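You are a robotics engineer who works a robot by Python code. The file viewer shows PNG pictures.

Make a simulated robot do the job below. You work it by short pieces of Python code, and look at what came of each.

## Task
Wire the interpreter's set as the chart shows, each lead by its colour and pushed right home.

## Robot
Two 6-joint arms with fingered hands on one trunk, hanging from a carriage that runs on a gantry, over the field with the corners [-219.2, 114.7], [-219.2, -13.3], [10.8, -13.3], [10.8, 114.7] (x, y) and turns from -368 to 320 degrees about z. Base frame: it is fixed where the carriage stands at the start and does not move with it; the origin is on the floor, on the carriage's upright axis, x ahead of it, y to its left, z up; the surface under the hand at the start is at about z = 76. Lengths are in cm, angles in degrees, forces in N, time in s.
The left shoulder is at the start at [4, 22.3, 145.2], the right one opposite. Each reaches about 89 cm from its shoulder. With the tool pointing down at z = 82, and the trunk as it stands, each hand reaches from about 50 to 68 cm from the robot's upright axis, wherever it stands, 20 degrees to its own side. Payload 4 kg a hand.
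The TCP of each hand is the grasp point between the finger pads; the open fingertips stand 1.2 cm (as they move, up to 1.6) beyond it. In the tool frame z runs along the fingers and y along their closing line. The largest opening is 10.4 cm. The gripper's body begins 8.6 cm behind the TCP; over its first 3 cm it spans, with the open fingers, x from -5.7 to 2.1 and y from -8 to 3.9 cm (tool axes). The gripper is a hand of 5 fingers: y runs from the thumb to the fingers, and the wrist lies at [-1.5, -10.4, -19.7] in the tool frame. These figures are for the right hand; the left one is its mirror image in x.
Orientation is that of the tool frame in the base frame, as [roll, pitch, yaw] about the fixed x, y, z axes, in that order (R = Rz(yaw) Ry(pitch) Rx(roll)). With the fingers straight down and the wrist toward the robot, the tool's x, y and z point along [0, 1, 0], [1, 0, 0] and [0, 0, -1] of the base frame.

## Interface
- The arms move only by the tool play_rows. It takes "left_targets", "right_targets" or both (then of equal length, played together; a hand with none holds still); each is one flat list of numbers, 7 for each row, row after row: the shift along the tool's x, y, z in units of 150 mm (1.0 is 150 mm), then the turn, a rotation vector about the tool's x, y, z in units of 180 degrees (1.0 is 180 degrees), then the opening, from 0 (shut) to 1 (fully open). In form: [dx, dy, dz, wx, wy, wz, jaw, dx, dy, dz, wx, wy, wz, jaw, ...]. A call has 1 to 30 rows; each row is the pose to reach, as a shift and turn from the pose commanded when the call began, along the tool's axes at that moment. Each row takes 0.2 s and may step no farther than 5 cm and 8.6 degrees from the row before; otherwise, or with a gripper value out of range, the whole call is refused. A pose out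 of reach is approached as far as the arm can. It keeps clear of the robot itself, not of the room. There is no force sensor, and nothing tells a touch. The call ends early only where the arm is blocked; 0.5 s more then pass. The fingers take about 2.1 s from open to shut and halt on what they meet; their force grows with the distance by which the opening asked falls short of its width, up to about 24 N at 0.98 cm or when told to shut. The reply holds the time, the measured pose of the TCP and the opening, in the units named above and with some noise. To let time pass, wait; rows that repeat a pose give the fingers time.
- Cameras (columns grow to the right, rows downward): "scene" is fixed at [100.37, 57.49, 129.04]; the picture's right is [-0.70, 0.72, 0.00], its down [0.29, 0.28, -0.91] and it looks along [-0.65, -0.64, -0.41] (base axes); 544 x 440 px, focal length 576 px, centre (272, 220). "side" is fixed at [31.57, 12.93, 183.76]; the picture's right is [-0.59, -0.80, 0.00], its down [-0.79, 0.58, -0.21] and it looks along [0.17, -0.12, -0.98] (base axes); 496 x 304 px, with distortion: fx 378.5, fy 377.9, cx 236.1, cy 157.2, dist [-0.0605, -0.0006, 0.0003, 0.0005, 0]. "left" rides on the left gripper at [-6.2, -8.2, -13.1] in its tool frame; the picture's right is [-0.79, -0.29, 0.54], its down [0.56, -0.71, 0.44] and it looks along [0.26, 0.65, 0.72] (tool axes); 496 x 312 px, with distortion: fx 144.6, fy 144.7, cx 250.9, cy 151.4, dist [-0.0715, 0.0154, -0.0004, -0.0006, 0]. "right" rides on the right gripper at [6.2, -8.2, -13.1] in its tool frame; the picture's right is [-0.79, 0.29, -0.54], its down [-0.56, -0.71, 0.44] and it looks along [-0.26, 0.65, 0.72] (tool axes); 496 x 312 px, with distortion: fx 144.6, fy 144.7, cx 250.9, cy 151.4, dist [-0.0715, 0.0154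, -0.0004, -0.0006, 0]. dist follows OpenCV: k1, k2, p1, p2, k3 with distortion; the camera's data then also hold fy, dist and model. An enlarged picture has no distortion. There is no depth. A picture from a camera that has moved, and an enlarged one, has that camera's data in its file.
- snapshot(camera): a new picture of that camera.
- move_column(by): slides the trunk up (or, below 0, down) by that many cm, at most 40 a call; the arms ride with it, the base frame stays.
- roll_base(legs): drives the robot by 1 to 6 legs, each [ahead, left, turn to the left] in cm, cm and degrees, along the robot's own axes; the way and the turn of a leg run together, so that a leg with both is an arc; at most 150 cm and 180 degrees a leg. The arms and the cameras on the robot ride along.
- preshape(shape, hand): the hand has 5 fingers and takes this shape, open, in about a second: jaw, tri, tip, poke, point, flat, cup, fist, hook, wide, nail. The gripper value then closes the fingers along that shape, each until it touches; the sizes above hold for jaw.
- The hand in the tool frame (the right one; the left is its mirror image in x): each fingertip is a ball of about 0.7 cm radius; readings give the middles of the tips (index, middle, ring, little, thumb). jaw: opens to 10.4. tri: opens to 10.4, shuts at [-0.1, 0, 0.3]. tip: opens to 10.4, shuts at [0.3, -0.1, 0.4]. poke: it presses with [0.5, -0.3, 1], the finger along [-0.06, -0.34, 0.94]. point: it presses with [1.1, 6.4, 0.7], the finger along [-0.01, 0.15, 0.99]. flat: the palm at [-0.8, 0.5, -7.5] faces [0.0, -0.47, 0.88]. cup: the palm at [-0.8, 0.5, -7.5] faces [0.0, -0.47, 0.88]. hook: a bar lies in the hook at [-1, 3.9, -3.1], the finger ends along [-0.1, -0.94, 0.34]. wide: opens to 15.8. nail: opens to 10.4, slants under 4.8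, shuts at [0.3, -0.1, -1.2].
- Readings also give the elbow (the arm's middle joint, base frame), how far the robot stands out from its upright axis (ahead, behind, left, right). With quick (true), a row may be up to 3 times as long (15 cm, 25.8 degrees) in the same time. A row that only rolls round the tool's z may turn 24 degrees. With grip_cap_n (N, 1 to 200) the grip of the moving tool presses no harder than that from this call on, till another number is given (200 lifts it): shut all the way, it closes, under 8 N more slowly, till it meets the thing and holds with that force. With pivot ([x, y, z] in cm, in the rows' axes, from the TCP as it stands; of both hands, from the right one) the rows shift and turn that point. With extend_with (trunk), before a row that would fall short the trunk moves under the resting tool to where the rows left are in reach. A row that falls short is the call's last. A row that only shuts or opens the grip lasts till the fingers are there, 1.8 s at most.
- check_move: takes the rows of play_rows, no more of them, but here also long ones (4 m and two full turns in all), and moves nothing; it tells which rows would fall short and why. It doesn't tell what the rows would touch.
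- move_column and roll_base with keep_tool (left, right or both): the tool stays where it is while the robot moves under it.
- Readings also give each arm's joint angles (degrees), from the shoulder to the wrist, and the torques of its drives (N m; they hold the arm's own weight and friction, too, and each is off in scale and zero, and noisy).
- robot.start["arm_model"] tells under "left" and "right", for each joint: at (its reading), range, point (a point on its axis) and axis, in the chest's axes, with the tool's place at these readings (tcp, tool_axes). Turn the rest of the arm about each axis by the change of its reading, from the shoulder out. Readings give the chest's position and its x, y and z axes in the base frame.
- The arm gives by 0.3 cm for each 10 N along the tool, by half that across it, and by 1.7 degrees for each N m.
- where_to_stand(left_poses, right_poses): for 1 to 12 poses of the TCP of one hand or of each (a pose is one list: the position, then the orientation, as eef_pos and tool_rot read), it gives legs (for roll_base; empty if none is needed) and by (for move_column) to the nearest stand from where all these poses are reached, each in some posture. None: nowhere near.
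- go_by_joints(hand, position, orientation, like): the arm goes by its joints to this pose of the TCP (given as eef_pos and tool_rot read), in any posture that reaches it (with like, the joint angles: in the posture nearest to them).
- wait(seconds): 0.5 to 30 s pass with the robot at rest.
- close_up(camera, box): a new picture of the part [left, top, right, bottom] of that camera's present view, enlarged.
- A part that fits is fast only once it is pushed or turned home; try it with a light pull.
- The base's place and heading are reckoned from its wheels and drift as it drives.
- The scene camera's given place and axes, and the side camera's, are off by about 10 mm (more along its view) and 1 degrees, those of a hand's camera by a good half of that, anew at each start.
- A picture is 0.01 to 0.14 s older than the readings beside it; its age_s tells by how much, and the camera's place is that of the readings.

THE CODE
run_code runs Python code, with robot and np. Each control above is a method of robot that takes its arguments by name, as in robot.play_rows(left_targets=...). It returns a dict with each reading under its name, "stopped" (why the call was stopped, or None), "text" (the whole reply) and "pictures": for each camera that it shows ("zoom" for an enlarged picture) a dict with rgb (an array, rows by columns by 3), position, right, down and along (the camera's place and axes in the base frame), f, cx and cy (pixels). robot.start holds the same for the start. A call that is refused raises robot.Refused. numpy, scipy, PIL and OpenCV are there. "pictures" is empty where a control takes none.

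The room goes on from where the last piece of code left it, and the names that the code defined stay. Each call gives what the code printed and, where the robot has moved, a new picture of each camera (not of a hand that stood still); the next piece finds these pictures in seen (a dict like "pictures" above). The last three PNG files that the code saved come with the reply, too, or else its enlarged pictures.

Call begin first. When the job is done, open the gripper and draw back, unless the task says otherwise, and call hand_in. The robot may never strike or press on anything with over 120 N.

Request:
begin()

```text
The code runs in /workdir/runs/start0.
clock: 0.0
left_eef_pos: [59.31, 42.39, 103.48]
left_tool_rot: [-180.0, 0.1, 90.0]
left_finger_gap: 10.35
left_shape: jaw
left_fingertips: [[-1.09, 5.8, 0.34], [1.05, 5.92, 0.41], [3.11, 5.95, 0.04], [5.47, 5.53, -1.74], [0.04, -5.85, 0.22]]
left_joint angles: [22.0, 22.6, 0.0, 84.9, 23.2, -70.3, -2.1]
left_joint torques: [15.04, 8.89, -0.18, 5.78, -1.17, 0.67, -0.11]
left_elbow: [18.58, 35.5, 116.8]
right_eef_pos: [44.84, -36.57, 103.44]
right_tool_rot: [180.0, 0.1, 89.9]
right_finger_gap: 10.36
right_shape: jaw
right_fingertips: [[1.14, 5.8, 0.21], [-0.94, 5.85, 0.36], [-3.04, 5.88, -0.03], [-5.47, 5.53, -1.86], [0.06, -5.84, 0.18]]
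right_joint angles: [-5.8, 25.9, 0.0, 119.3, 19.5, -74.4, 12.8]
right_joint torques: [7.71, 6.77, -0.61, 5.98, -0.94, 0.66, 0.11]
right_elbow: [4.32, -37.55, 114.19]
trunk travel left (down, up): [-62.5, 17.5]
robot x, y, heading: [-0.12, 0.11, -0.1]
stands out: [66.8, 9.4, 48.7, 44.3]
chest position: [0.04, 0.02, 145.23]
chest axes: [[1.0, 0.0, 0.0], [0.0, 1.0, 0.0], [0.0, 0.0, 1.0]]
at 0 s; pictures: scene, right, left, side
```

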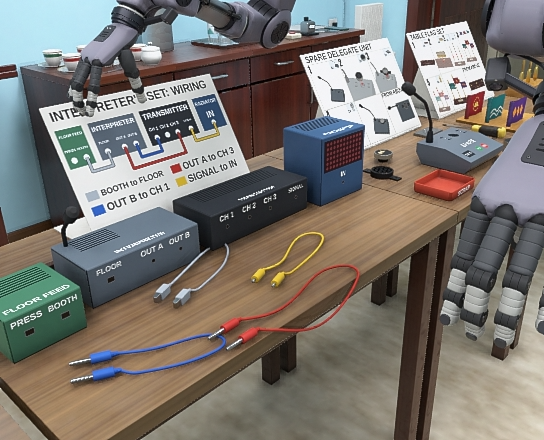

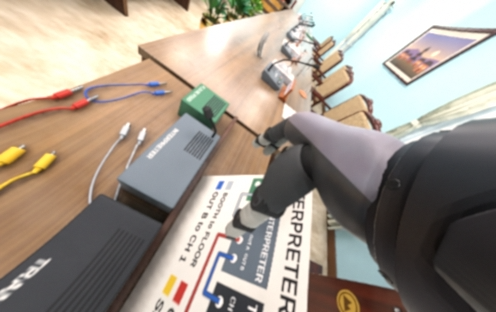

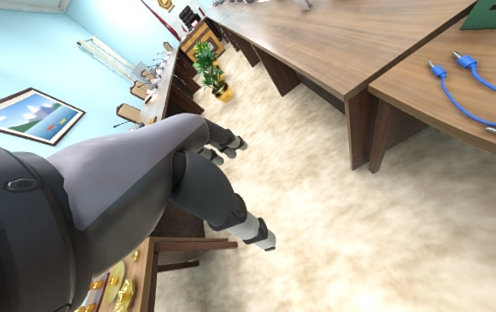

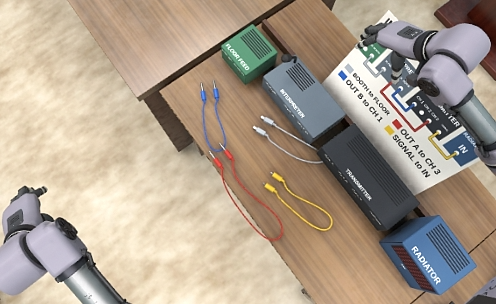

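```python
import json
print({k:(v if k not in('pictures','text') else None) for k,v in robot.start.items()})
for k,v in robot.start['pictures'].items(): print(k,{a:b for a,b in v.items() if a!='rgb'})
r=robot.close_up(camera='scene',box=[40,60,260,238])
print(r['text'])
r=robot.close_up(camera='scene',box=[0,200,210,370])
r=robot.close_up(camera='scene',box=[170,110,380,280])
```

```text
{'stopped': None, 'text': None, 'clock': 0.0, 'left_eef_pos': [59.31, 42.39, 103.48], 'left_tool_rot': [-180.0, 0.1, 90.0], 'left_finger_gap': 10.35, 'left_shape': 'jaw', 'left_fingertips': [[-1.09, 5.8, 0.34], [1.05, 5.92, 0.41], [3.11, 5.95, 0.04], [5.47, 5.53, -1.74], [0.04, -5.85, 0.22]], 'left_joint angles': [22.0, 22.6, 0.0, 84.9, 23.2, -70.3, -2.1], 'left_joint torques': [15.04, 8.89, -0.18, 5.78, -1.17, 0.67, -0.11], 'left_elbow': [18.58, 35.5, 116.8], 'right_eef_pos': [44.84, -36.57, 103.44], 'right_tool_rot': [180.0, 0.1, 89.9], 'right_finger_gap': 10.36, 'right_shape': 'jaw', 'right_fingertips': [[1.14, 5.8, 0.21], [-0.94, 5.85, 0.36], [-3.04, 5.88, -0.03], [-5.47, 5.53, -1.86], [0.06, -5.84, 0.18]], 'right_joint angles': [-5.8, 25.9, 0.0, 119.3, 19.5, -74.4, 12.8], 'right_joint torques': [7.71, 6.77, -0.61, 5.98, -0.94, 0.66, 0.11], 'right_elbow': [4.32, -37.55, 114.19], 'trunk travel left (down, up)': [-62.5, 17.5], 'robot x, y, heading': [-0.12, 0.11, -0.1], 'stands out': [66.8, 9.4, 48.7, 44.3], 'chest position': [0.04, 0.02, 145.23], 'chest axes': [[1.0, 0.0, 0.0], [0.0, 1.0, 0.0], [0.0, 0.0, 1.0]], 'pictures': None, 'arm_model': {'left': {'at': [22.01, 22.55, 0.0, 84.89, 23.17, -70.29, -2.08], 'range': [[-66.0, 170.0], [-23.0, 147.0], [0.0, 0.0], [2.0, 144.0], [-164.0, 164.0], [-115.0, 115.0], [-172.0, 172.0]], 'point': [[4.0, 15.24, 0.0], [4.0, 22.3, 0.0], [7.57, 26.26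, -8.84], [18.72, 35.5, -28.33], [28.94, 36.99, -28.08], [48.8, 43.96, -21.97], [52.11, 43.96, -26.37]], 'axis': [[0.0, -1.0, 0.0], [0.9271, 0.0, 0.3748], [0.0, 0.0, 0.0], [0.1437, -0.9235, -0.3556], [-0.9543, -0.0342, -0.297], [0.029, -0.9993, 0.0218], [-0.6019, -0.0001, 0.7986]], 'slides': [False, False, False, False, False, False, False], 'tcp': [59.25, 42.46, -41.7], 'tool_axes': [[0.0, 1.0, 0.0001], [1.0, 0.0, 0.0001], [0.0001, 0.0001, -1.0]]}, 'right': {'at': [-5.76, 25.91, 0.0, 119.26, 19.46, -74.38, 12.79], 'range': [[-66.0, 170.0], [-23.0, 147.0], [0.0, 0.0], [2.0, 144.0], [-164.0, 164.0], [-115.0, 115.0], [-172.0, 172.0]], 'point': [[4.0, -15.23, 0.0], [4.0, -22.3, 0.0], [3.07, -26.81, -9.24], [3.91, -37.34, -31.1], [14.16, -36.38, -30.15], [34.42, -38.0, -21.97], [37.73, -38.0, -26.36]], 'axis': [[0.0, -1.0, 0.0], [-0.995, 0.0, 0.1003], [0.0, 0.0, 0.0], [0.0438, -0.8995, 0.4348], [0.9121, 0.2136, 0.3499], [0.1771, -0.9751, 0.1335], [0.6017, -0.0001, -0.7988]], 'slides': [False, False, False, False, False, False, False], 'tcp': [44.86, -36.5, -41.7], 'tool_axes': [[-0.0002, 1.0, -0.0003], [1.0, 0.0002, -0.0002], [-0.0002, -0.0003, -1.0]]}}}
scene {'position': array([100.37,  57.49, 129.04]), 'right': array([-0.6985,  0.7156,  0.    ]), 'down': array([ 0.2913,  0.2844, -0.9134]), 'along': array([-0.6536, -0.638 , -0.4071]), 'f': 576.5, 'cx': 272.0, 'cy': 220.0, 'age_s': 0.081}
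right {'position': array([ 36.77, -30.19, 116.58]), 'right': array([ 0.2892, -0.7883,  0.5431]), 'down': array([-0.7047, -0.5592, -0.4365]), 'along': array([ 0.6478, -0.2565, -0.7173]), 'f': 144.6, 'cx': 250.9, 'cy': 151.4, 'fy': 144.7, 'dist': array([-0.0715,  0.0154, -0.0004, -0.0006,  0.    ]), 'model': 'radial', 'age_s': 0.017}
left {'position': array([ 51.03,  36.29, 116.5 ]), 'right': array([-0.2883, -0.7884, -0.5433]), 'down': array([-0.7063,  0.5582, -0.4353]), 'along': array([ 0.6465,  0.2582, -0.7179]), 'f': 144.6, 'cx': 250.9, 'cy': 151.4, 'fy': 144.7, 'dist': array([-0.0715,  0.0154, -0.0004, -0.0006,  0.    ]), 'model': 'radial', 'age_s': 0.023}
side {'position': array([ 31.57,  12.93, 183.76]), 'right': array([-0.5939, -0.8045,  0.    ]), 'down': array([-0.7874,  0.5813, -0.2051]), 'along': array([ 0.165 , -0.1218, -0.9787]), 'f': 378.5, 'cx': 236.1, 'cy': 157.2, 'fy': 377.9, 'dist': array([-0.0605, -0.0006,  0.0003,  0.0005,  0.    ]), 'model': 'radial', 'age_s': 0.059}
2.47 times; it has an f, cx and cy of its own
at 0 s; pictures: 002_zoom.png, 003_zoom.png, 004_zoom.png
```

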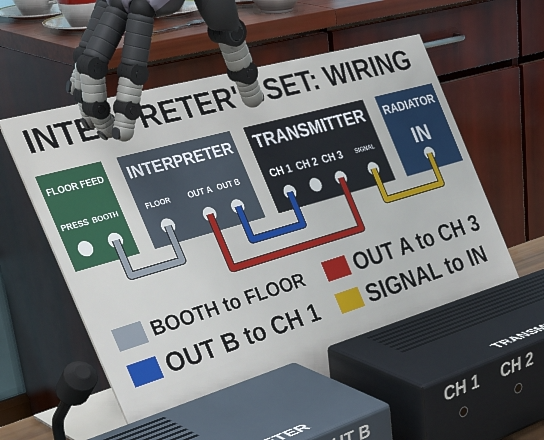

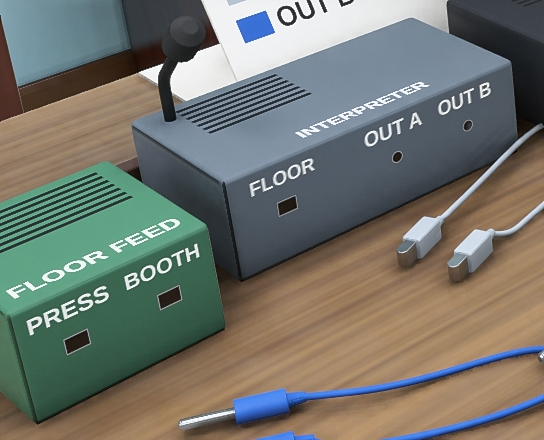

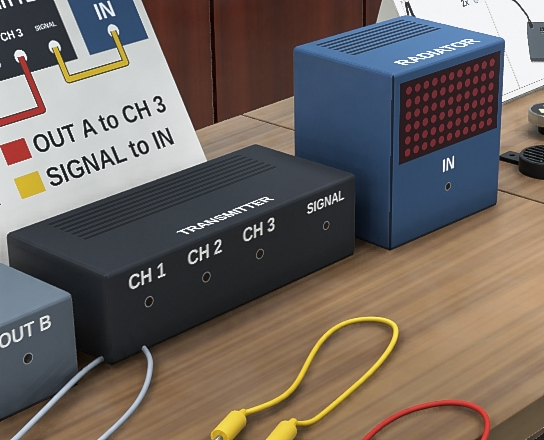

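```python
import cv2, os
from PIL import Image
from scipy.spatial.transform import Rotation as Rot
np.set_printoptions(precision=2,suppress=True,linewidth=150)
def ray(p,u,v):
    x=(u-p['cx'])/p['f']; y=(v-p['cy'])/p.get('fy',p['f'])
    if p.get('dist') is not None:
        q=cv2.undistortPoints(np.array([[[x,y]]],float),np.eye(3),np.array(p['dist'],float),None,None)[0,0]
        x,y=q
    d=np.array(p['right'])*x+np.array(p['down'])*y+np.array(p['along'])
    return np.array(p['position'],float),d/np.linalg.norm(d)
def onz(p,u,v,z):
    o,d=ray(p,u,v); return o+d*(z-o[2])/d[2]
def proj(p,X):
    X=np.array(X,float)-p['position']
    c=np.array([X@p['right'],X@p['down'],X@p['along']])
    x,y=c[0]/c[2],c[1]/c[2]
    if p.get('dist') is not None:
        k1,k2,p1,p2,k3=p['dist']; r2=x*x+y*y; k=1+k1*r2+k2*r2*r2+k3*r2**3
        x,y=x*k+2*p1*x*y+p2*(r2+2*x*x),y*k+p1*(r2+2*y*y)+2*p2*x*y
    return np.array([p['cx']+p['f']*x,p['cy']+p.get('fy',p['f'])*y])
def tri(rays):
    A=np.zeros((3,3));b=np.zeros(3)
    for o,d in rays:
        M=np.eye(3)-np.outer(d,d);A+=M;b+=M@o
    X=np.linalg.solve(A,b)
    return X,[round(float(np.linalg.norm(np.cross(X-o,d))),2) for o,d in rays]
def zoom(cam,box):
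    r=robot.close_up(camera=cam,box=[int(b) for b in box]); return r['pictures']['zoom']
S0=robot.start['pictures']
z1=zoom('side',[180,70,310,200]); z2=zoom('scene',[55,310,155,400]); z3=zoom('scene',[195,255,305,355])
print({a:b for a,b in z1.items() if a!='rgb'}, z1['rgb'].shape)
```

```text
{'position': array([ 31.57,  12.93, 183.76]), 'right': array([-0.59, -0.8 ,  0.  ]), 'down': array([-0.79,  0.58, -0.21]), 'along': array([ 0.17, -0.12, -0.98]), 'f': 882.8, 'cx': 227.0, 'cy': 204.8, 'age_s': 0.059} (305, 496, 3)
at 0 s; pictures: 005_zoom.png, 006_zoom.png, 007_zoom.png
```

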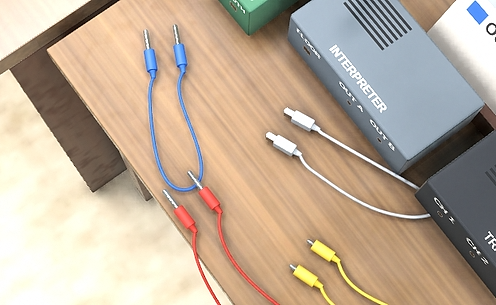

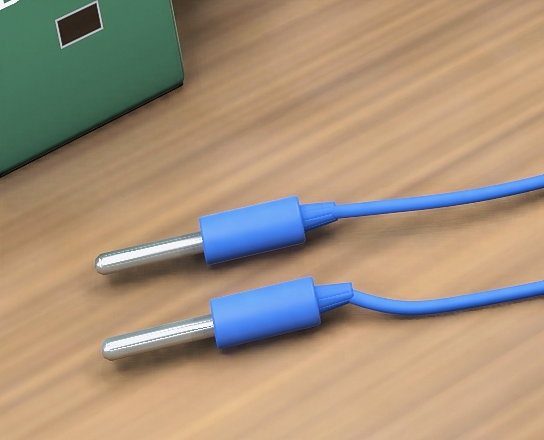

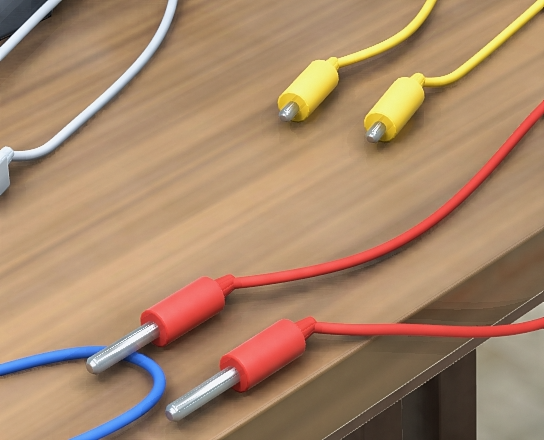

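```python
sc,sd=S0['scene'],S0['side']
pairs={'blue1 body':((101,357),(216,94)),'blue2 body':((103,373),(203,95)),'red1':((231,325),(228,154)),'red2':((249,334),(218,163)),
'yel1':((259,274),(278,177)),'yel2':((278,278),(270,187)),'grey1':((163,292),(267,121)),'grey2':((184,295),(260,131)),
'interp top front right':((198,225),(308,133)),'interp top front left':((87,273),(262,78)),'trans top front left':((211,212),(319,151)),'trans top FR':((308,177),(385,224)),
'green top FR':((79,286),(243,76)),'rad top FL':((323,141),(402,243))}
for k,(a,b) in pairs.items():
    X,e=tri([ray(sc,*a),ray(sd,*b)]);print(k,X,e)
for k,uv in {'tablecorner':(160,91),'table edge':(305,295),'corner2':(300,0)}.items(): print(k,onz(sd,*uv,76))
z1=zoom('side',[200,10,370,150]); z2=zoom('side',[300,120,490,300]); z3=zoom('scene',[140,265,210,320])
```

```text
blue1 body [68.9  -7.19 77.2 ] [0.31, 0.31]
blue2 body [70.76 -3.74 77.4 ] [0.16, 0.16]
red1 [51.52  1.06 78.21] [0.05, 0.05]
red2 [51.16  4.82 78.2 ] [0.14, 0.14]
yel1 [37.87 -6.41 78.69] [0.23, 0.23]
yel2 [36.9  -2.79 78.95] [0.16, 0.16]
grey1 [ 52.94 -14.08  78.23] [0.33, 0.33]
grey2 [ 51.53 -10.39  78.65] [0.16, 0.16]
interp top front right [ 41.84 -18.63  85.74] [0.19, 0.19]
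interp top front left [ 63.01 -19.45  83.73] [0.55, 0.55]
trans top front left [ 37.08 -18.64  86.5 ] [1.11, 1.11]
trans top FR [ 11.22 -19.06  86.97] [0.27, 0.27]
green top FR [ 66.49 -15.29  84.51] [0.61, 0.61]
rad top FL [  7.38 -17.53  94.38] [0.42, 0.42]
tablecorner [80.    5.89 76.  ]
table edge [ 7.64  7.25 76.  ]
corner2 [ 79.31 -47.96  76.  ]
at 0 s; pictures: 008_zoom.png, 009_zoom.png, 010_zoom.png
```

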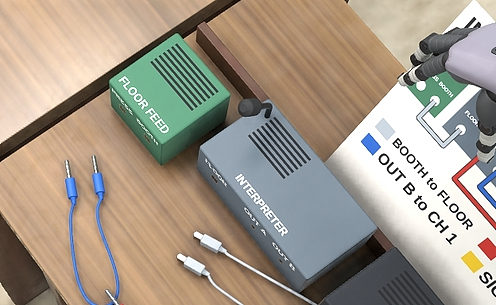

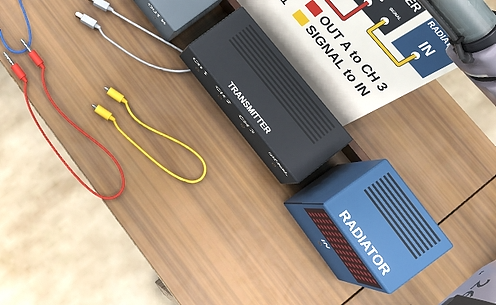

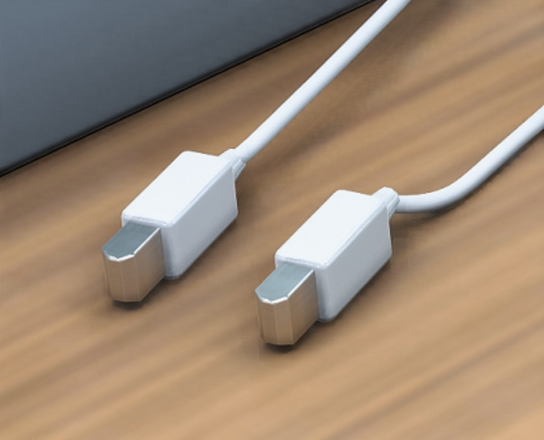

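```python
ST=dict(robot.start)
def upd(r):
    for k,v in r.items():
        if k not in('pictures','text','stopped'): ST[k]=v
    if r.get('stopped'): print('STOPPED:',r['stopped'])
    return r
def grip(hand,g,n=1,**kw):
    return upd(robot.play_rows(**{hand+'_targets':[0,0,0,0,0,0,g]*n},**kw))
for sh in ['tri','nail','tip']:
    r=upd(robot.preshape(shape=sh,hand='left'))
    print(sh,'open',r['left_finger_gap'],r['left_fingertips'])
    for g in [0.45,0.3,0.2,0.12,0.0]:
        r=grip('left',g,2)
        print(g,r['left_finger_gap'],r['left_fingertips'],r['left_eef_pos'])
print(r['text'])
```

```text
tri open 10.36 [[-1.09, 5.8, 0.34], [1.05, 5.92, 0.41], [2.59, -0.62, -5.0], [4.2, -1.05, -5.48], [0.04, -5.85, 0.22]]
0.45 4.57 [[-0.8, 2.97, 0.41], [0.97, 3.03, 0.4], [2.59, -0.69, -5.47], [4.21, -1.01, -6.16], [0.0, -3.13, 0.34]] [59.31, 42.39, 103.48]
0.3 3.11 [[-0.78, 2.25, 0.37], [0.96, 2.22, 0.44], [2.59, -0.69, -5.47], [4.21, -1.01, -6.16], [-0.01, -2.36, 0.27]] [59.31, 42.39, 103.48]
0.2 1.92 [[-0.65, 1.88, 0.44], [0.94, 1.62, 0.38], [2.59, -0.69, -5.47], [4.21, -1.01, -6.16], [-0.01, -1.82, 0.25]] [59.31, 42.39, 103.48]
0.12 1.39 [[-0.71, 1.34, 0.29], [1.01, 1.38, 0.38], [2.59, -0.69, -5.47], [4.19, -1.02, -6.14], [-0.01, -1.23, 0.2]] [59.31, 42.39, 103.48]
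0.0 0.01 [[-0.66, 0.38, 0.42], [1.02, -0.01, 0.17], [2.64, -0.71, -5.78], [4.18, -0.97, -6.39], [0.05, -0.28, 0.18]] [59.31, 42.39, 103.48]
nail open 9.69 [[-1.09, 5.54, 0.4], [1.04, -0.58, -4.53], [2.54, -0.63, -5.57], [4.19, -1.02, -6.34], [-0.03, -5.37, 0.27]]
0.45 4.67 [[-0.97, 2.97, -1.13], [1.02, -0.4, -4.75], [2.54, -0.63, -5.57], [4.2, -0.99, -6.17], [-0.06, -3.14, -1.26]] [59.31, 42.39, 103.48]
0.3 3.14 [[-0.65, 2.22, -1.29], [1.02, -0.4, -4.75], [2.63, -0.65, -5.48], [4.14, -0.99, -6.12], [-0.04, -2.37, -1.28]] [59.31, 42.39, 103.48]
0.2 2.02 [[-0.8, 1.63, -1.17], [1.02, -0.4, -4.75], [2.63, -0.65, -5.48], [4.23, -0.93, -6.18], [-0.15, -1.75, -1.35]] [59.31, 42.39, 103.48]
0.12 1.11 [[-0.71, 1.21, -1.26], [1.02, -0.4, -4.75], [2.63, -0.65, -5.48], [4.23, -0.93, -6.18], [0.01, -1.39, -1.29]] [59.31, 42.39, 103.48]
0.0 0.0 [[-0.57, -0.04, -1.37], [1.01, -0.36, -5.09], [2.61, -0.68, -5.96], [4.13, -1.02, -6.56], [0.17, -0.26, -1.51]] [59.31, 42.39, 103.48]
tip open 9.78 [[-1.09, 5.42, 0.33], [1.08, -0.39, -4.81], [2.6, -0.81, -5.54], [4.24, -1.0, -6.25], [0.01, -5.6, 0.35]]
0.45 4.39 [[-0.73, 2.87, 0.35], [1.07, -0.39, -4.79], [2.57, -0.68, -5.42], [4.24, -1.0, -6.25], [-0.01, -3.12, 0.38]] [59.31, 42.39, 103.48]
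0.3 3.2 [[-0.74, 2.14, 0.43], [1.07, -0.39, -4.79], [2.57, -0.68, -5.42], [4.2, -1.02, -6.04], [-0.06, -2.43, 0.34]] [59.31, 42.39, 103.48]
0.2 1.91 [[-0.62, 1.6, 0.39], [1.07, -0.39, -4.79], [2.58, -0.75, -5.53], [4.22, -1.0, -6.16], [-0.01, -1.81, 0.33]] [59.31, 42.39, 103.48]
0.12 1.37 [[-0.7, 1.27, 0.37], [1.07, -0.39, -4.79], [2.62, -0.78, -5.49], [4.22, -1.0, -6.16], [0.0, -1.3, 0.34]] [59.31, 42.39, 103.48]
0.0 0.0 [[-0.54, -1.09, -0.32], [1.06, -0.27, -5.11], [2.54, -0.7, -6.09], [4.19, -0.99, -6.64], [0.46, 0.65, -0.14]] [59.31, 42.39, 103.48]
clock: 23.7
left_eef_pos: [59.31, 42.39, 103.48]
left_tool_rot: [-180.0, 0.1, 90.0]
left_finger_gap: 0.0
left_shape: tip
left_fingertips: [[-0.54, -1.09, -0.32], [1.06, -0.27, -5.11], [2.54, -0.7, -6.09], [4.19, -0.99, -6.64], [0.46, 0.65, -0.14]]
left_joint angles: [22.0, 22.6, 0.0, 84.9, 23.2, -70.3, -2.1]
left_joint torques: [14.38, 9.24, 0.13, 5.86, -1.07, 0.63, -0.04]
left_elbow: [18.58, 35.5, 116.8]
right_eef_pos: [44.84, -36.57, 103.44]
right_tool_rot: [180.0, 0.1, 89.9]
right_finger_gap: 10.36
right_shape: jaw
right_fingertips: [[1.14, 5.8, 0.21], [-0.94, 5.85, 0.36], [-3.04, 5.88, -0.03], [-5.47, 5.53, -1.86], [0.06, -5.84, 0.18]]
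right_joint angles: [-5.8, 25.9, 0.0, 119.3, 19.5, -74.4, 12.8]
right_joint torques: [7.75, 6.78, -0.56, 6.07, -0.92, 0.67, 0.09]
right_elbow: [4.32, -37.55, 114.19]
left joints allow a turn about the tool's z of: [70.0, -130.0]
trunk travel left (down, up): [-62.5, 17.5]
robot x, y, heading: [-0.12, 0.11, -0.1]
stands out: [63.5, 9.4, 48.7, 44.3]
chest position: [0.04, 0.02, 145.23]
chest axes: [[1.0, 0.0, 0.0], [0.0, 1.0, 0.0], [0.0, 0.0, 1.0]]
at 24 s; pictures: scene, left, side
```

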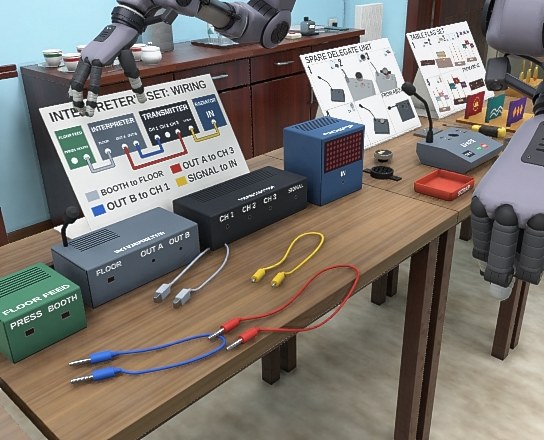

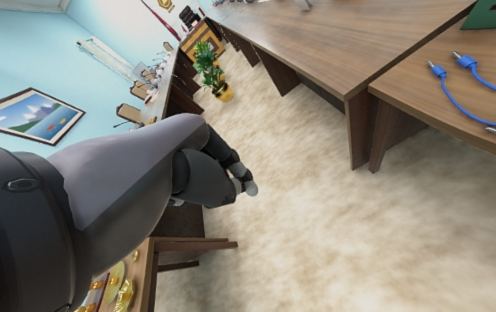

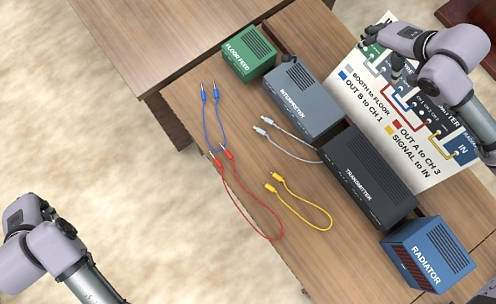

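```python
r=grip('left',0.3,2)
z1=zoom('scene',[10,290,100,360]); z2=zoom('scene',[85,235,175,305]); z3=zoom('scene',[170,205,260,275])
```

```text
at 25 s; pictures: scene, left, side, 031_zoom.png, 032_zoom.png, 033_zoom.png
```

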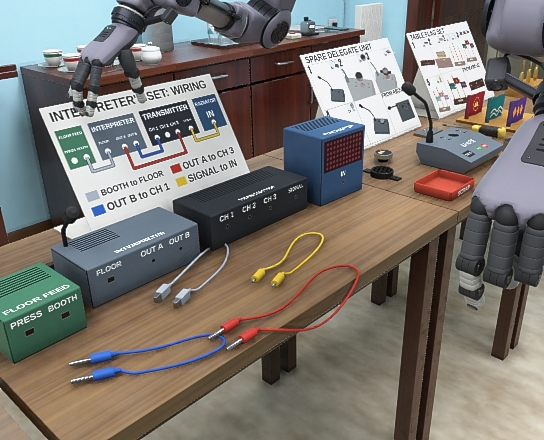

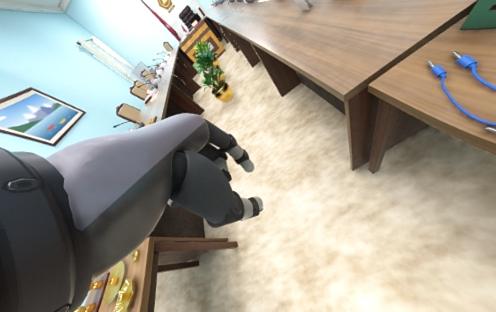

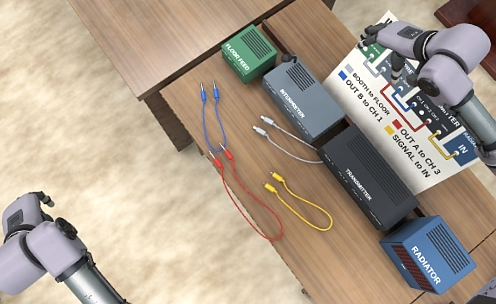

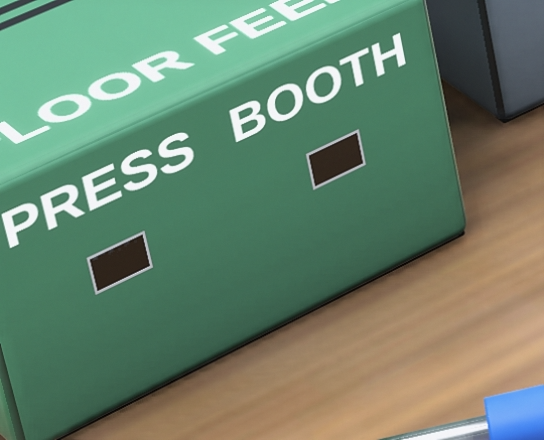

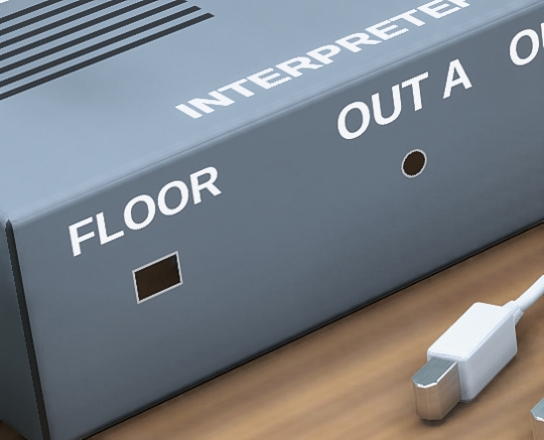

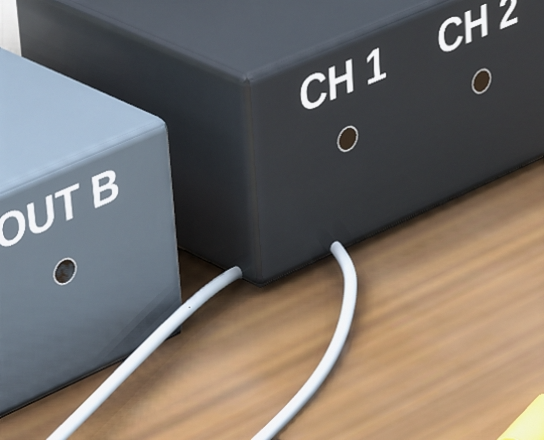

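```python
from scipy.optimize import least_squares
AM=robot.start['arm_model']
def rpy2R(r): return Rot.from_euler('xyz',r,degrees=True).as_matrix()
def R2rpy(R): return Rot.from_matrix(R).as_euler('xyz',degrees=True)
def rv(ax,deg):
    ax=np.array(ax,float); return Rot.from_rotvec(ax/np.linalg.norm(ax)*np.radians(deg)).as_matrix()
Rz=lambda d: rv([0,0,1],d); Ry=lambda d: rv([0,1,0],d); Rx=lambda d: rv([1,0,0],d)
JI=[0,1,3,4,5,6]
def _rod(a,t):
    K=np.array([[0,-a[2],a[1]],[a[2],0,-a[0]],[-a[1],a[0],0]]); return np.eye(3)+np.sin(t)*K+(1-np.cos(t))*K@K
def fk(h,q,pts=False):
    m=AM[h]; R=np.eye(3); t=np.zeros(3); P=[];A=[]
    for i in JI:
        a=np.array(m['axis'][i]);a=a/np.linalg.norm(a); p=np.array(m['point'][i])
        P.append(R@p+t);A.append(R@a)
        Ri=_rod(a,np.radians(q[i]-m['at'][i])); t=R@(p-Ri@p)+t; R=R@Ri
    out=(R@np.array(m['tcp'])+t, R@np.array(m['tool_axes']).T)
    return out+(np.array(P),np.array(A)) if pts else out
def ik(h,p,R,q0,it=60):
    q=np.array(q0,float); rg=np.array(AM[h]['range'])
    for k in range(it):
        pp,RR,P,A=fk(h,q,True)
        e=np.r_[p-pp,20*Rot.from_matrix(R@RR.T).as_rotvec()]
        if np.linalg.norm(e)<0.02: break
        J=np.vstack([np.cross(A,pp-P).T,20*A.T])
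        dq=np.linalg.solve(J.T@J+1.0*np.eye(6),J.T@e); dq=np.degrees(dq); s=max(1,abs(dq).max()/15)
        q[JI]+=dq/s; q=np.clip(q,rg[:,0],rg[:,1])
    return q,np.linalg.norm(e)
def tochest(base,p,R):
    B=Rz(base[2]); return B.T@(np.array(p)-np.array([base[0],base[1],base[3]])),B.T@R
def Rplug(az,tilt=0,roll=0,hand='left'):
    # tool orientation for a plug pointing level at azimuth az; tilt leans the hand back; roll about plug axis
    f=np.array([np.cos(np.radians(az)),np.sin(np.radians(az)),0]); z=np.array([0,0,-1.]); x=-f if hand=='left' else f
    R=np.c_[x,np.cross(z,x),z]
    R=rv(np.cross(z,f),tilt)@R
    return rv(f,roll)@R
def margin(h,q):
    rg=np.array(AM[h]['range']); return min(np.minimum(q-rg[:,0],rg[:,1]-q)[JI])
print(Rplug(-90,30))
q0=ST['left_joint angles']
poses={'pblue':([70,-5,77],8),'pred':([51,3,77],15),'pyel':([37,-4,77],20),'pgrey':([52,-12,77],25),
'BOOTH':([70,-12,80],-90),'FLOOR':([59,-16,80],-90),'OUTA':([48,-16,80],-90),'CH1':([33,-16,80],-90),'CH3':([23,-16,80],-90),'SIG':([15,-16,80],-90),'IN':([1,-15,80],-90)}
for base in [(10,-10,0,130),(10,10,-20,130),(10,20,-45,130),(10,10,-60,130),(-15,-10,0,130),(-10,10,-30,130)]:
  for tilt in (0,28):
    print(base,tilt)
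    for k,(p,az) in poses.items():
        q,e=ik('left',*tochest(base,p,Rplug(az,tilt)),q0)
        print('   ',k,np.round(q[JI]).astype(int),round(e,1),end=';')
    print()
```

```text
[[-0.    1.    0.  ]
 [ 0.87  0.   -0.5 ]
 [-0.5  -0.   -0.87]]
(10, -10, 0, 130) 0
    pblue [ 58 -23   2 -45 -77 142] 6.4;    pred [  9 -23  70 -64 -98 116] 8.6;    pyel [-17 -23  89 -91 -88 117] 26.2;    pgrey [  20  -23   47  -62 -107  142] 22.3;    BOOTH [ 24 -23  57 -42 -50  22] 11.4;    FLOOR [  1 -23  85 -55 -51   5] 28.0;    OUTA [-18 -23 106 -72 -36 -28] 44.3;    CH1 [ -35  -23  125  -53  -23 -132] 68.5;    CH3 [ -59  -23  140    4  -57 -124] 45.7;    SIG [ -66  -23  134   42  -47 -133] 34.6;    IN [ -66  -23  125  100  -49 -165] 37.0;
(10, -10, 0, 130) 28
    pblue [ 47 -23   2 -71 -72 167] 7.6;    pred [ -7 -23  77 -85 -71 138] 11.9;    pyel [ -34  -23   88 -113  -60  152] 21.9;    pgrey [  5 -23  53 -93 -90 160] 25.5;    BOOTH [ 21 -23  67   0 -50  10] 0.5;    FLOOR [  1 -23  91 -10 -55   0] 15.3;    OUTA [-17 -23 112 -11 -60 -20] 24.4;    CH1 [-37 -23 134  -7 -68 -54] 34.0;    CH3 [-60 -23 136  19 -65 -65] 26.5;    SIG [-66 -23 133  37 -57 -76] 21.2;    IN [ -66  -23  130   72  -51 -103] 27.7;
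(10, 10, -20, 130) 0
    pblue [ 49 -23  17 -37 -94 148] 7.5;    pred [  17  -23   58  -55 -109  141] 12.0;    pyel [  -3  -23   72  -81 -108  144] 32.3;    pgrey [  44  -23   17  -30 -105  172] 18.2;    BOOTH [ 36 -23  35 -55 -52  59] 7.4;    FLOOR [ 15 -23  60 -70 -56  51] 24.2;    OUTA [ -8 -23  83 -91 -48  37] 37.7;    CH1 [ -49  -23   98 -129   -7   51] 40.1;    CH3 [-66 -23 102 -96  19   6] 44.6;    SIG [-66 -23  97 -79  26 -12] 44.6;    IN [-66 -23  87 -56  39 -29] 44.5;
(10, 10, -20, 130) 28
    pblue [ 62 -23   2 -59 -74 172] 19.4;    pred [  4 -23  61 -83 -92 160] 17.2;    pyel [ -13  -23   65 -105  -93  170] 31.6;    pgrey [ 44 -23   5 -50 -99 172] 23.3;    BOOTH [ 24 -23  57 -23 -39  43] 1.8;    FLOOR [  7 -23  75 -37 -41  38] 18.8;    OUTA [-12 -23  99 -42 -41  10] 34.5;    CH1 [-36 -23 125  -1 -57 -82] 49.5;    CH3 [ -49  -23  137    1  -56 -166] 75.3;    SIG [ -66  -23  105 -132   22 -172] 28.7;    IN [ -66  -23  112   70  -41 -118] 36.5;
(10, 20, -45, 130) 0
    pblue [ 59  -8   3 -20 -92 157] 5.2;    pred [  21  -20   62  -33 -115  156] 2.2;    pyel [  15  -23   62  -42 -115  170] 16.4;    pgrey [ 58 -22   2  -9 -98 172] 4.8;    BOOTH [ 35 -14  44 -45 -62  66] 0.0;    FLOOR [ 28 -23  50 -58 -66  72] 3.0;    OUTA [ 13 -23  65 -73 -67  70] 17.9;    CH1 [ -10  -23   79 -105  -59   69] 36.1;    CH3 [ -28  -23   83 -131  -46   80] 41.3;    SIG [ -50  -23   89 -160  -29  103] 43.1;    IN [-66 -23  91 -55  30 -35] 58.2;
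(10, 20, -45, 130) 28
    pblue [ 47 -14  13 -46 -87 172] 4.2;    pred [  15  -23   57  -60 -107  172] 4.5;    pyel [  14  -23   49  -63 -114  172] 20.1;    pgrey [  52  -23    2  -33 -100  172] 11.4;    BOOTH [ 21 -10  65 -26 -44  66] 0.0;    FLOOR [ 13 -23  70 -44 -44  72] 0.2;    OUTA [ -1 -23  81 -59 -40  71] 14.7;    CH1 [-22 -23  91 -86 -25  69] 30.7;    CH3 [ -41  -23   92 -127   -9  106] 32.4;    SIG [ -55  -23  102 -164    3  148] 34.8;    IN [-66 -23  91 -75  28  27] 48.0;
(10, 10, -60, 130) 0
    pblue [  28   11   54   -8 -115  148] 0.0;    pred [  -2   -1   99  -14 -115  159] 9.2;    pyel [  -4  -23   94  -35 -115  165] 6.7;    pgrey [  22   -7   70   -9 -115  172] 7.1;    BOOTH [  8   7  87 -25 -77  62] 0.0;    FLOOR [  5 -10  91 -42 -77  62] 0.0;    OUTA [ -5 -23  95 -60 -71  63] 4.0;    CH1 [-22 -23  99 -94 -54  69] 25.0;    CH3 [ -39  -23   98 -124  -38   86] 31.2;    SIG [ -59  -23  101 -156  -23  116] 33.7;    IN [-66 -23  98 -47  31 -32] 52.5;
(10, 10, -60, 130) 28
    pblue [  20    4   60  -34 -105  164] 0.0;    pred [  -7  -13   91  -48 -114  169] 0.0;    pyel [  -6  -23   81  -62 -114  172] 9.8;    pgrey [  21  -15   57  -38 -115  172] 6.4;    BOOTH [ -6  16  96 -11 -52  80] 0.0;    FLOOR [ -9  -4 102 -28 -54  76] 0.0;    OUTA [-18 -23 106 -45 -45  73] 1.0;    CH1 [-35 -23 106 -75 -22  76] 18.0;    CH3 [ -52  -23  103 -130   -9  131] 19.8;    SIG [ -62  -23  112 -164    4  172] 22.2;    IN [-66 -23  95 -58  30  27] 40.2;
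(-15, -10, 0, 130) 0
    pblue [ 60 -19   2 -44 -59 133] 19.8;    pred [ 49 -19  17 -42 -83 132] 6.4;    pyel [ 48 -23   8 -43 -92 147] 6.9;    pgrey [ 58 -23   2 -35 -86 155] 16.5;    BOOTH [ 60 -19   3 -31 -23  37] 13.4;    FLOOR [ 72 -23   2 -68 -21  81] 29.4;    OUTA [ 34 -23  38 -47 -46  35] 12.2;    CH1 [ -1 -23  87 -56 -51   3] 29.2;    CH3 [-18 -23 106 -72 -36 -28] 44.3;    SIG [ -30  -23  121  -42  -33 -113] 57.9;    IN [ -45  -23  140  -17  -50 -145] 59.5;
(-15, -10, 0, 130) 28
    pblue [ 86 -23   2 -74 -55 172] 55.4;    pred [ 61 -21   2 -65 -64 172] 18.1;    pyel [ 23 -23  38 -76 -85 158] 12.4;    pgrey [ 75 -23   2 -61 -71 172] 37.4;    BOOTH [ 63 -14   2   5 -19  21] 13.3;    FLOOR [ 52 -19  17   0 -26  22] 5.0;    OUTA [ 30 -23  52  -4 -42  16] 2.7;    CH1 [ -1 -23  93 -10 -55  -1] 16.2;    CH3 [-17 -23 112 -11 -60 -20] 24.4;    SIG [-28 -23 125 -11 -64 -38] 30.4;    IN [-54 -23 135  13 -66 -60] 26.7;
(-10, 10, -30, 130) 0
    pblue [ 63  -6   2 -27 -79 142] 15.2;    pred [ 50 -10  17 -27 -97 149] 1.8;    pyel [  37  -23   34  -32 -109  160] 0.4;    pgrey [ 61 -16   2 -17 -94 169] 10.8;    BOOTH [ 59  -7   2 -44 -30  67] 6.9;    FLOOR [ 64 -15   2 -58 -35  85] 13.0;    OUTA [ 32 -23  44 -53 -57  61] 2.3;    CH1 [  5 -23  75 -72 -58  50] 22.1;    CH3 [-13 -23  88 -94 -46  45] 33.9;    SIG [ -32  -23   94 -115  -28   51] 37.1;    IN [-66 -23 103 -87  18   3] 44.0;
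(-10, 10, -30, 130) 28
    pblue [ 80 -11   2 -60 -60 172] 41.9;    pred [ 42 -15  19 -51 -89 171] 0.0;    pyel [  29  -23   34  -58 -101  172] 7.2;    pgrey [ 54 -22   2 -45 -84 172] 8.7;    BOOTH [ 49  -3  23  -6 -25  46] 4.3;    FLOOR [ 41 -11  32 -20 -30  57] 0.0;    OUTA [ 20 -21  65 -27 -41  52] 0.0;    CH1 [ -4 -23  89 -40 -40  40] 17.0;    CH3 [-19 -23 104 -44 -35  15] 31.3;    SIG [-26 -23 120 -40 -19 -66] 58.7;    IN [ -35  -23  139  -21  -41 -123] 73.7;
at 25 s; pictures: none, as the robot has not moved
```

```python
import time
def bestik(h,base,p,R,seeds=None):
    pc,Rc=tochest(base,p,R); best=None
    for s in (seeds or [[20,20,0,80,0,-70,0],[20,20,0,80,0,-70,120],[20,20,0,80,0,-70,-120]]):
        q,e=ik(h,pc,Rc,s,40)
        sc_=margin(h,q) if e<0.1 else -e
        if best is None or sc_>best[0]: best=(sc_,q)
        if e<0.1: break
    return best
rng=np.random.default_rng(0)
t0=time.time()
# sample joint-feasible stands for each pose
for h in ('left','right'):
  for tilt in (0,28):
    for (a,b) in [('pblue','OUTA'),('pred','CH3'),('pyel','SIG')]:
        res=[]
        for i in range(250):
            base=(rng.uniform(-30,10.8),rng.uniform(-13,60),rng.uniform(-110,60),rng.uniform(120,142))
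            m=[]
            for k in (a,b):
                p,az=poses[k]
                if np.hypot(p[0]-base[0],p[1]-base[1])>85: m.append(-99);break
                m.append(bestik(h,base,p,Rplug(az,tilt,0,h))[0])
                if m[-1]<0:break
            res.append((min(m) if len(m)==2 else -99,np.round(base),np.round(m)))
        res.sort(key=lambda r:-r[0]); print(h,tilt,a,b,[(r[1].tolist(),r[2].tolist()) for r in res[:3]])
print(time.time()-t0)
```

```text
left 0 pblue OUTA [([-5.0, -8.0, -68.0, 133.0], [23.0, 32.0]), ([-1.0, 4.0, -86.0, 136.0], [22.0, 36.0]), ([5.0, 6.0, -68.0, 137.0], [19.0, 16.0])]
left 0 pred CH3 [([-3.0, 31.0, -105.0, 131.0], [13.0, 13.0]), ([-14.0, 11.0, -68.0, 137.0], [14.0, 5.0]), ([-25.0, 14.0, -70.0, 120.0], [4.0, 18.0])]
left 0 pyel SIG [([-4.0, 24.0, -107.0, 141.0], [17.0, 12.0]), ([-16.0, 13.0, -108.0, 135.0], [12.0, 21.0]), ([-8.0, 9.0, -105.0, 139.0], [21.0, 7.0])]
left 28 pblue OUTA [([3.0, 20.0, -104.0, 128.0], [16.0, 19.0]), ([10.0, 9.0, -103.0, 130.0], [13.0, 13.0]), ([9.0, -12.0, -51.0, 130.0], [12.0, 18.0])]
left 28 pred CH3 [([-12.0, 13.0, -98.0, 139.0], [16.0, 24.0]), ([-10.0, -5.0, -93.0, 140.0], [18.0, 9.0]), ([-5.0, -3.0, -85.0, 136.0], [20.0, 8.0])]
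left 28 pyel SIG [([-14.0, 23.0, -109.0, 125.0], [16.0, 21.0]), ([2.0, 37.0, -107.0, 141.0], [13.0, 12.0]), ([-21.0, 4.0, -93.0, 134.0], [11.0, 17.0])]
right 0 pblue OUTA [([-10.0, 14.0, 51.0, 129.0], [21.0, 18.0]), ([7.0, 34.0, 21.0, 130.0], [32.0, 6.0]), ([10.0, 47.0, 11.0, 129.0], [42.0, 5.0])]
right 0 pred CH3 [([-11.0, 5.0, 45.0, 141.0], [31.0, 25.0]), ([-2.0, 33.0, 9.0, 127.0], [23.0, 17.0]), ([6.0, 52.0, 1.0, 136.0], [38.0, 12.0])]
right 0 pyel SIG [([-26.0, 7.0, 54.0, 141.0], [33.0, 23.0]), ([-5.0, 24.0, 16.0, 136.0], [25.0, 17.0]), ([-23.0, -2.0, 49.0, 133.0], [15.0, 24.0])]
right 28 pblue OUTA [([-12.0, 6.0, 59.0, 123.0], [26.0, 23.0]), ([5.0, 21.0, 44.0, 132.0], [22.0, 18.0]), ([0.0, 30.0, 51.0, 139.0], [15.0, 26.0])]
right 28 pred CH3 [([-17.0, 22.0, 50.0, 139.0], [21.0, 24.0]), ([-17.0, 41.0, 34.0, 135.0], [38.0, 21.0]), ([-12.0, 52.0, 19.0, 122.0], [56.0, 19.0])]
right 28 pyel SIG [([-24.0, 49.0, 31.0, 128.0], [21.0, 17.0]), ([-18.0, 17.0, 47.0, 133.0], [22.0, 15.0]), ([-5.0, 38.0, 15.0, 129.0], [29.0, 15.0])]
119.53306555747986
at 25 s; pictures: none, as the robot has not moved
```

```python
CMD={}
def meas(h='left'): return np.array(ST[h+'_eef_pos'],float),rpy2R(ST[h+'_tool_rot'])
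def sync(h='left'): CMD[h]=meas(h)
sync('left');sync('right')
G={'left':0.3,'right':1.0}
def mkrows(h,ways,step=3.0,astep=6.0,g=None):
    p0,R0=CMD[h]; rows=[]; pa,Ra=p0,R0
    g=G[h] if g is None else g
    for pb,Rb in ways:
        pb=np.array(pb,float); Rb=Ra if Rb is None else Rb
        w=Rot.from_matrix(Ra.T@Rb).as_rotvec()
        n=int(max(1,np.ceil(np.linalg.norm(pb-pa)/step-1e-6),np.ceil(np.degrees(np.linalg.norm(w))/astep-1e-6)))
        for i in range(1,n+1):
            rows.append((pa+(pb-pa)*i/n,Ra@Rot.from_rotvec(w*i/n).as_matrix(),g))
        pa,Ra=pb,Rb
    return rows
def flat(h,rows):
    p0,R0=CMD[h]; out=[]
    for p,R,g in rows:
        out+=list(R0.T@(p-p0)/15)+list(Rot.from_matrix(R0.T@R).as_rotvec()/np.pi)+[g]
    return [float(x) for x in out]
LAST={}
def play(h,rows,**kw):
    while rows:
        ch,rows=rows[:24],rows[24:]
        r=upd(robot.play_rows(**{h+'_targets':flat(h,ch)},**kw)); LAST['r']=r
        G[h]=ch[-1][2]
        p,R=meas(h); ep=np.linalg.norm(p-ch[-1][0]); er=np.degrees(Rot.from_matrix(R.T@ch[-1][1]).magnitude())
        if r.get('stopped') or ep>1.2 or er>4:
            print('SHORT',round(ep,2),round(er,1),r['text'][:400]); sync(h); return False
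        CMD[h]=(ch[-1][0],ch[-1][1])
    return True
def move(p,R=None,h='left',step=3.0,astep=6.0,g=None,**kw):
    return play(h,mkrows(h,[(p,R)],step,astep,g),**kw)
def path(ways,h='left',step=3.0,astep=6.0,g=None,**kw):
    return play(h,mkrows(h,ways,step,astep,g),**kw)
def setg(g,h='left',n=1,**kw):
    return play(h,[(CMD[h][0],CMD[h][1],g)]*n,**kw)
def basenow():
    c=ST['chest position']; ax=np.array(ST['chest axes'])
    return (c[0],c[1],np.degrees(np.arctan2(ax[0][1],ax[0][0])),c[2])
def simpath(ways,h='left',base=None,q=None,verbose=True):
    base=base or basenow(); q=np.array(q if q is not None else ST[h+'_joint angles'],float); mm=999;me=0
    for p,R,g in mkrows(h,ways,4,8):
        q,e=ik(h,*tochest(base,p,R),q); mm=min(mm,margin(h,q)); me=max(me,e)
    if verbose: print('sim: margin',round(mm,1),'err',round(me,2),'q',np.round(q[JI]))
    return mm,me,q
def show(h='left'):
    p,R=meas(h); print(h,'pos',p,'rpy',ST[h+'_tool_rot'],'dcmd',p-CMD[h][0],'gap',ST[h+'_finger_gap'],'q',ST[h+'_joint angles'],'chest',np.array(basenow()))
R=meas('right')[1]
w=[([44.8,-36.6,115],R),([38,-42,132],Rz(-10)@Ry(-40)@R)]
simpath(w,'right')
path(w,'right'); show('right'); print(ST['right_elbow'])
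```

```text
sim: margin 0.0 err 10.08 q [-18.  47. 144. -18. -77.  54.]
SHORT 15.29 33.4 clock: 26.8
left_eef_pos: [59.32, 42.39, 103.49]
left_tool_rot: [-180.0, 0.1, 90.0]
left_finger_gap: 3.12
left_shape: tip
left_fingertips: [[-0.67, 2.16, 0.43], [1.02, -0.34, -4.75], [2.66, -0.64, -5.66], [4.22, -1.03, -6.19], [0.0, -2.33, 0.26]]
left_joint angles: [22.0, 22.6, 0.0, 85.0, 23.2, -70.4, -2.0]
left_joint torques: [14.64, 9.1, -0.14, 6.16, -1.26, 0.74, -0.12]
left_elbow: [18.64, 35.4,
right pos [ 43.49 -37.45 118.48] rpy [172.4, 0.4, 88.0] dcmd [0. 0. 0.] gap 10.39 q [-17.1, 68.1, 0.0, 138.9, 28.2, -64.9, 53.1] chest [  0.05   0.01   0.01 145.18]
[3.07, -53.92, 132.25]
at 27 s; pictures: scene, right, side
```

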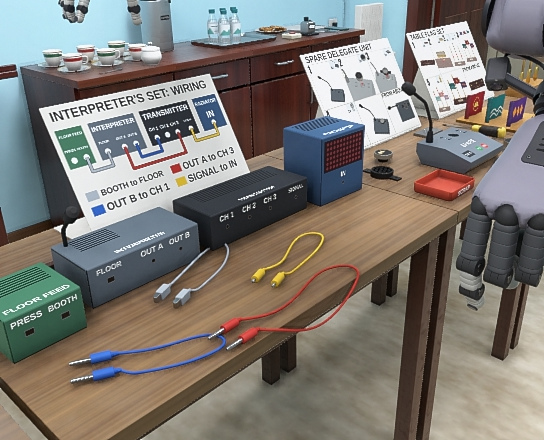

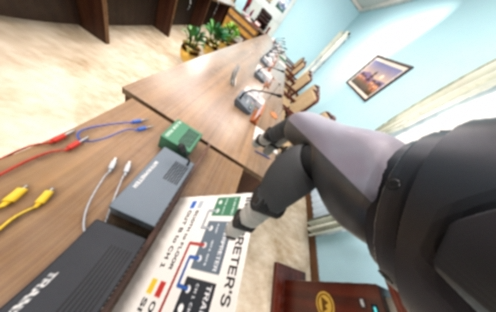

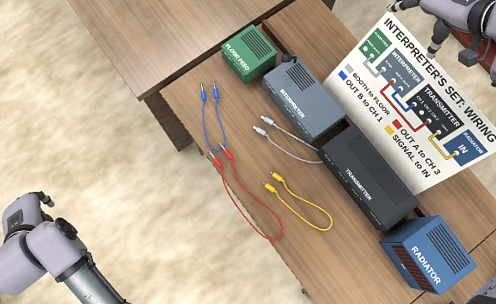

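```python
def tobase(base,p,R):
    B=Rz(base[2]); return B@p+np.array([base[0],base[1],base[3]]),B@R
def jways(h,q1,q0=None,base=None):
    base=base or basenow(); q0=np.array(ST[h+'_joint angles'] if q0 is None else q0,float); q1=np.array(q1,float)
    n=int(np.ceil(abs(q1-q0).max()/3.5))
    return [tobase(base,*fk(h,q0+(q1-q0)*i/n)) for i in range(1,n+1)]
print(fk('right',ST['right_joint angles'])[0]+[0,0,145.2],ST['right_eef_pos'])
for q in ([10,35,0,125,15,-30,15],[0,30,0,130,10,-20,10],[10,45,0,125,15,-30,15]):
    p,R,P,A=fk('right',q,True); print(q,p,'elbow',P[2],'wrist',P[4],'z',R[:,2])
w=jways('right',[0,30,0,130,10,-20,10]); print([np.round(x[0]) for x in w])
```

```text
[ 43.48 -37.44 118.36] [43.49, -37.45, 118.48]
[10, 35, 0, 125, 15, -30, 15] [ 58.72 -34.37  -7.44] elbow [ 11.88 -42.04 -27.23] wrist [ 36.84 -39.02  -7.74] z [ 0.9   0.06 -0.44]
[0, 30, 0, 130, 10, -20, 10] [ 54.81 -30.66  -9.94] elbow [  7.03 -39.51 -29.8 ] wrist [ 33.33 -36.5  -12.25] z [ 0.93  0.08 -0.35]
[10, 45, 0, 125, 15, -30, 15] [ 58.31 -37.11  -5.12] elbow [ 11.21 -46.64 -23.43] wrist [ 36.3  -41.08  -4.68] z [ 0.9  -0.05 -0.44]
[array([ 45., -37., 119.]), array([ 46., -36., 120.]), array([ 47., -35., 121.]), array([ 48., -35., 122.]), array([ 50., -34., 123.]), array([ 51., -33., 125.]), array([ 51., -33., 126.]), array([ 52., -32., 127.]), array([ 53., -32., 129.]), array([ 54., -32., 130.]), array([ 54., -31., 132.]), array([ 55., -31., 134.]), array([ 55., -31., 135.])]
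at 27 s; pictures: none, as the robot has not moved
```

```python
w=jways('right',[10,35,0,125,15,-30,15]); path(w,'right'); show('right')
B1=(-3,8,-85,145.2)
qq,e=ik('left',*tochest(B1,[52,2,100],Rplug(-60,20)),[0,30,0,90,0,-70,90]); print(qq,e)
qq,e=ik('left',*tochest(B1,[52,2,104],Rplug(-80,20)),[0,30,0,90,0,-70,90]); print(qq,e)
w=jways('left',qq); print([np.round(x[0]).tolist() for x in w[::3]])
```

```text
right pos [ 58.79 -34.24 137.53] rpy [116.6, 9.0, 98.3] dcmd [ 0.02  0.12 -0.21] gap 10.39 q [10.1, 35.2, 0.0, 124.9, 15.7, -29.8, 14.5] chest [ -0.03  -0.01   0.   145.04]
[-66.    65.88   0.   130.42  -7.59 -84.82 172.  ] 6.184925239312878
[-65.88  53.35   0.   134.06 -30.15 -85.53 160.95] 18.458049593998958
[[58.0, 43.0, 103.0], [54.0, 45.0, 101.0], [51.0, 47.0, 99.0], [47.0, 48.0, 98.0], [44.0, 50.0, 97.0], [40.0, 51.0, 97.0], [38.0, 52.0, 97.0], [35.0, 53.0, 97.0], [32.0, 53.0, 98.0], [30.0, 54.0, 98.0], [28.0, 54.0, 99.0], [27.0, 54.0, 101.0], [25.0, 53.0, 102.0], [24.0, 53.0, 103.0], [22.0, 52.0, 105.0], [21.0, 51.0, 106.0]]
at 29 s; pictures: scene, right, side
```

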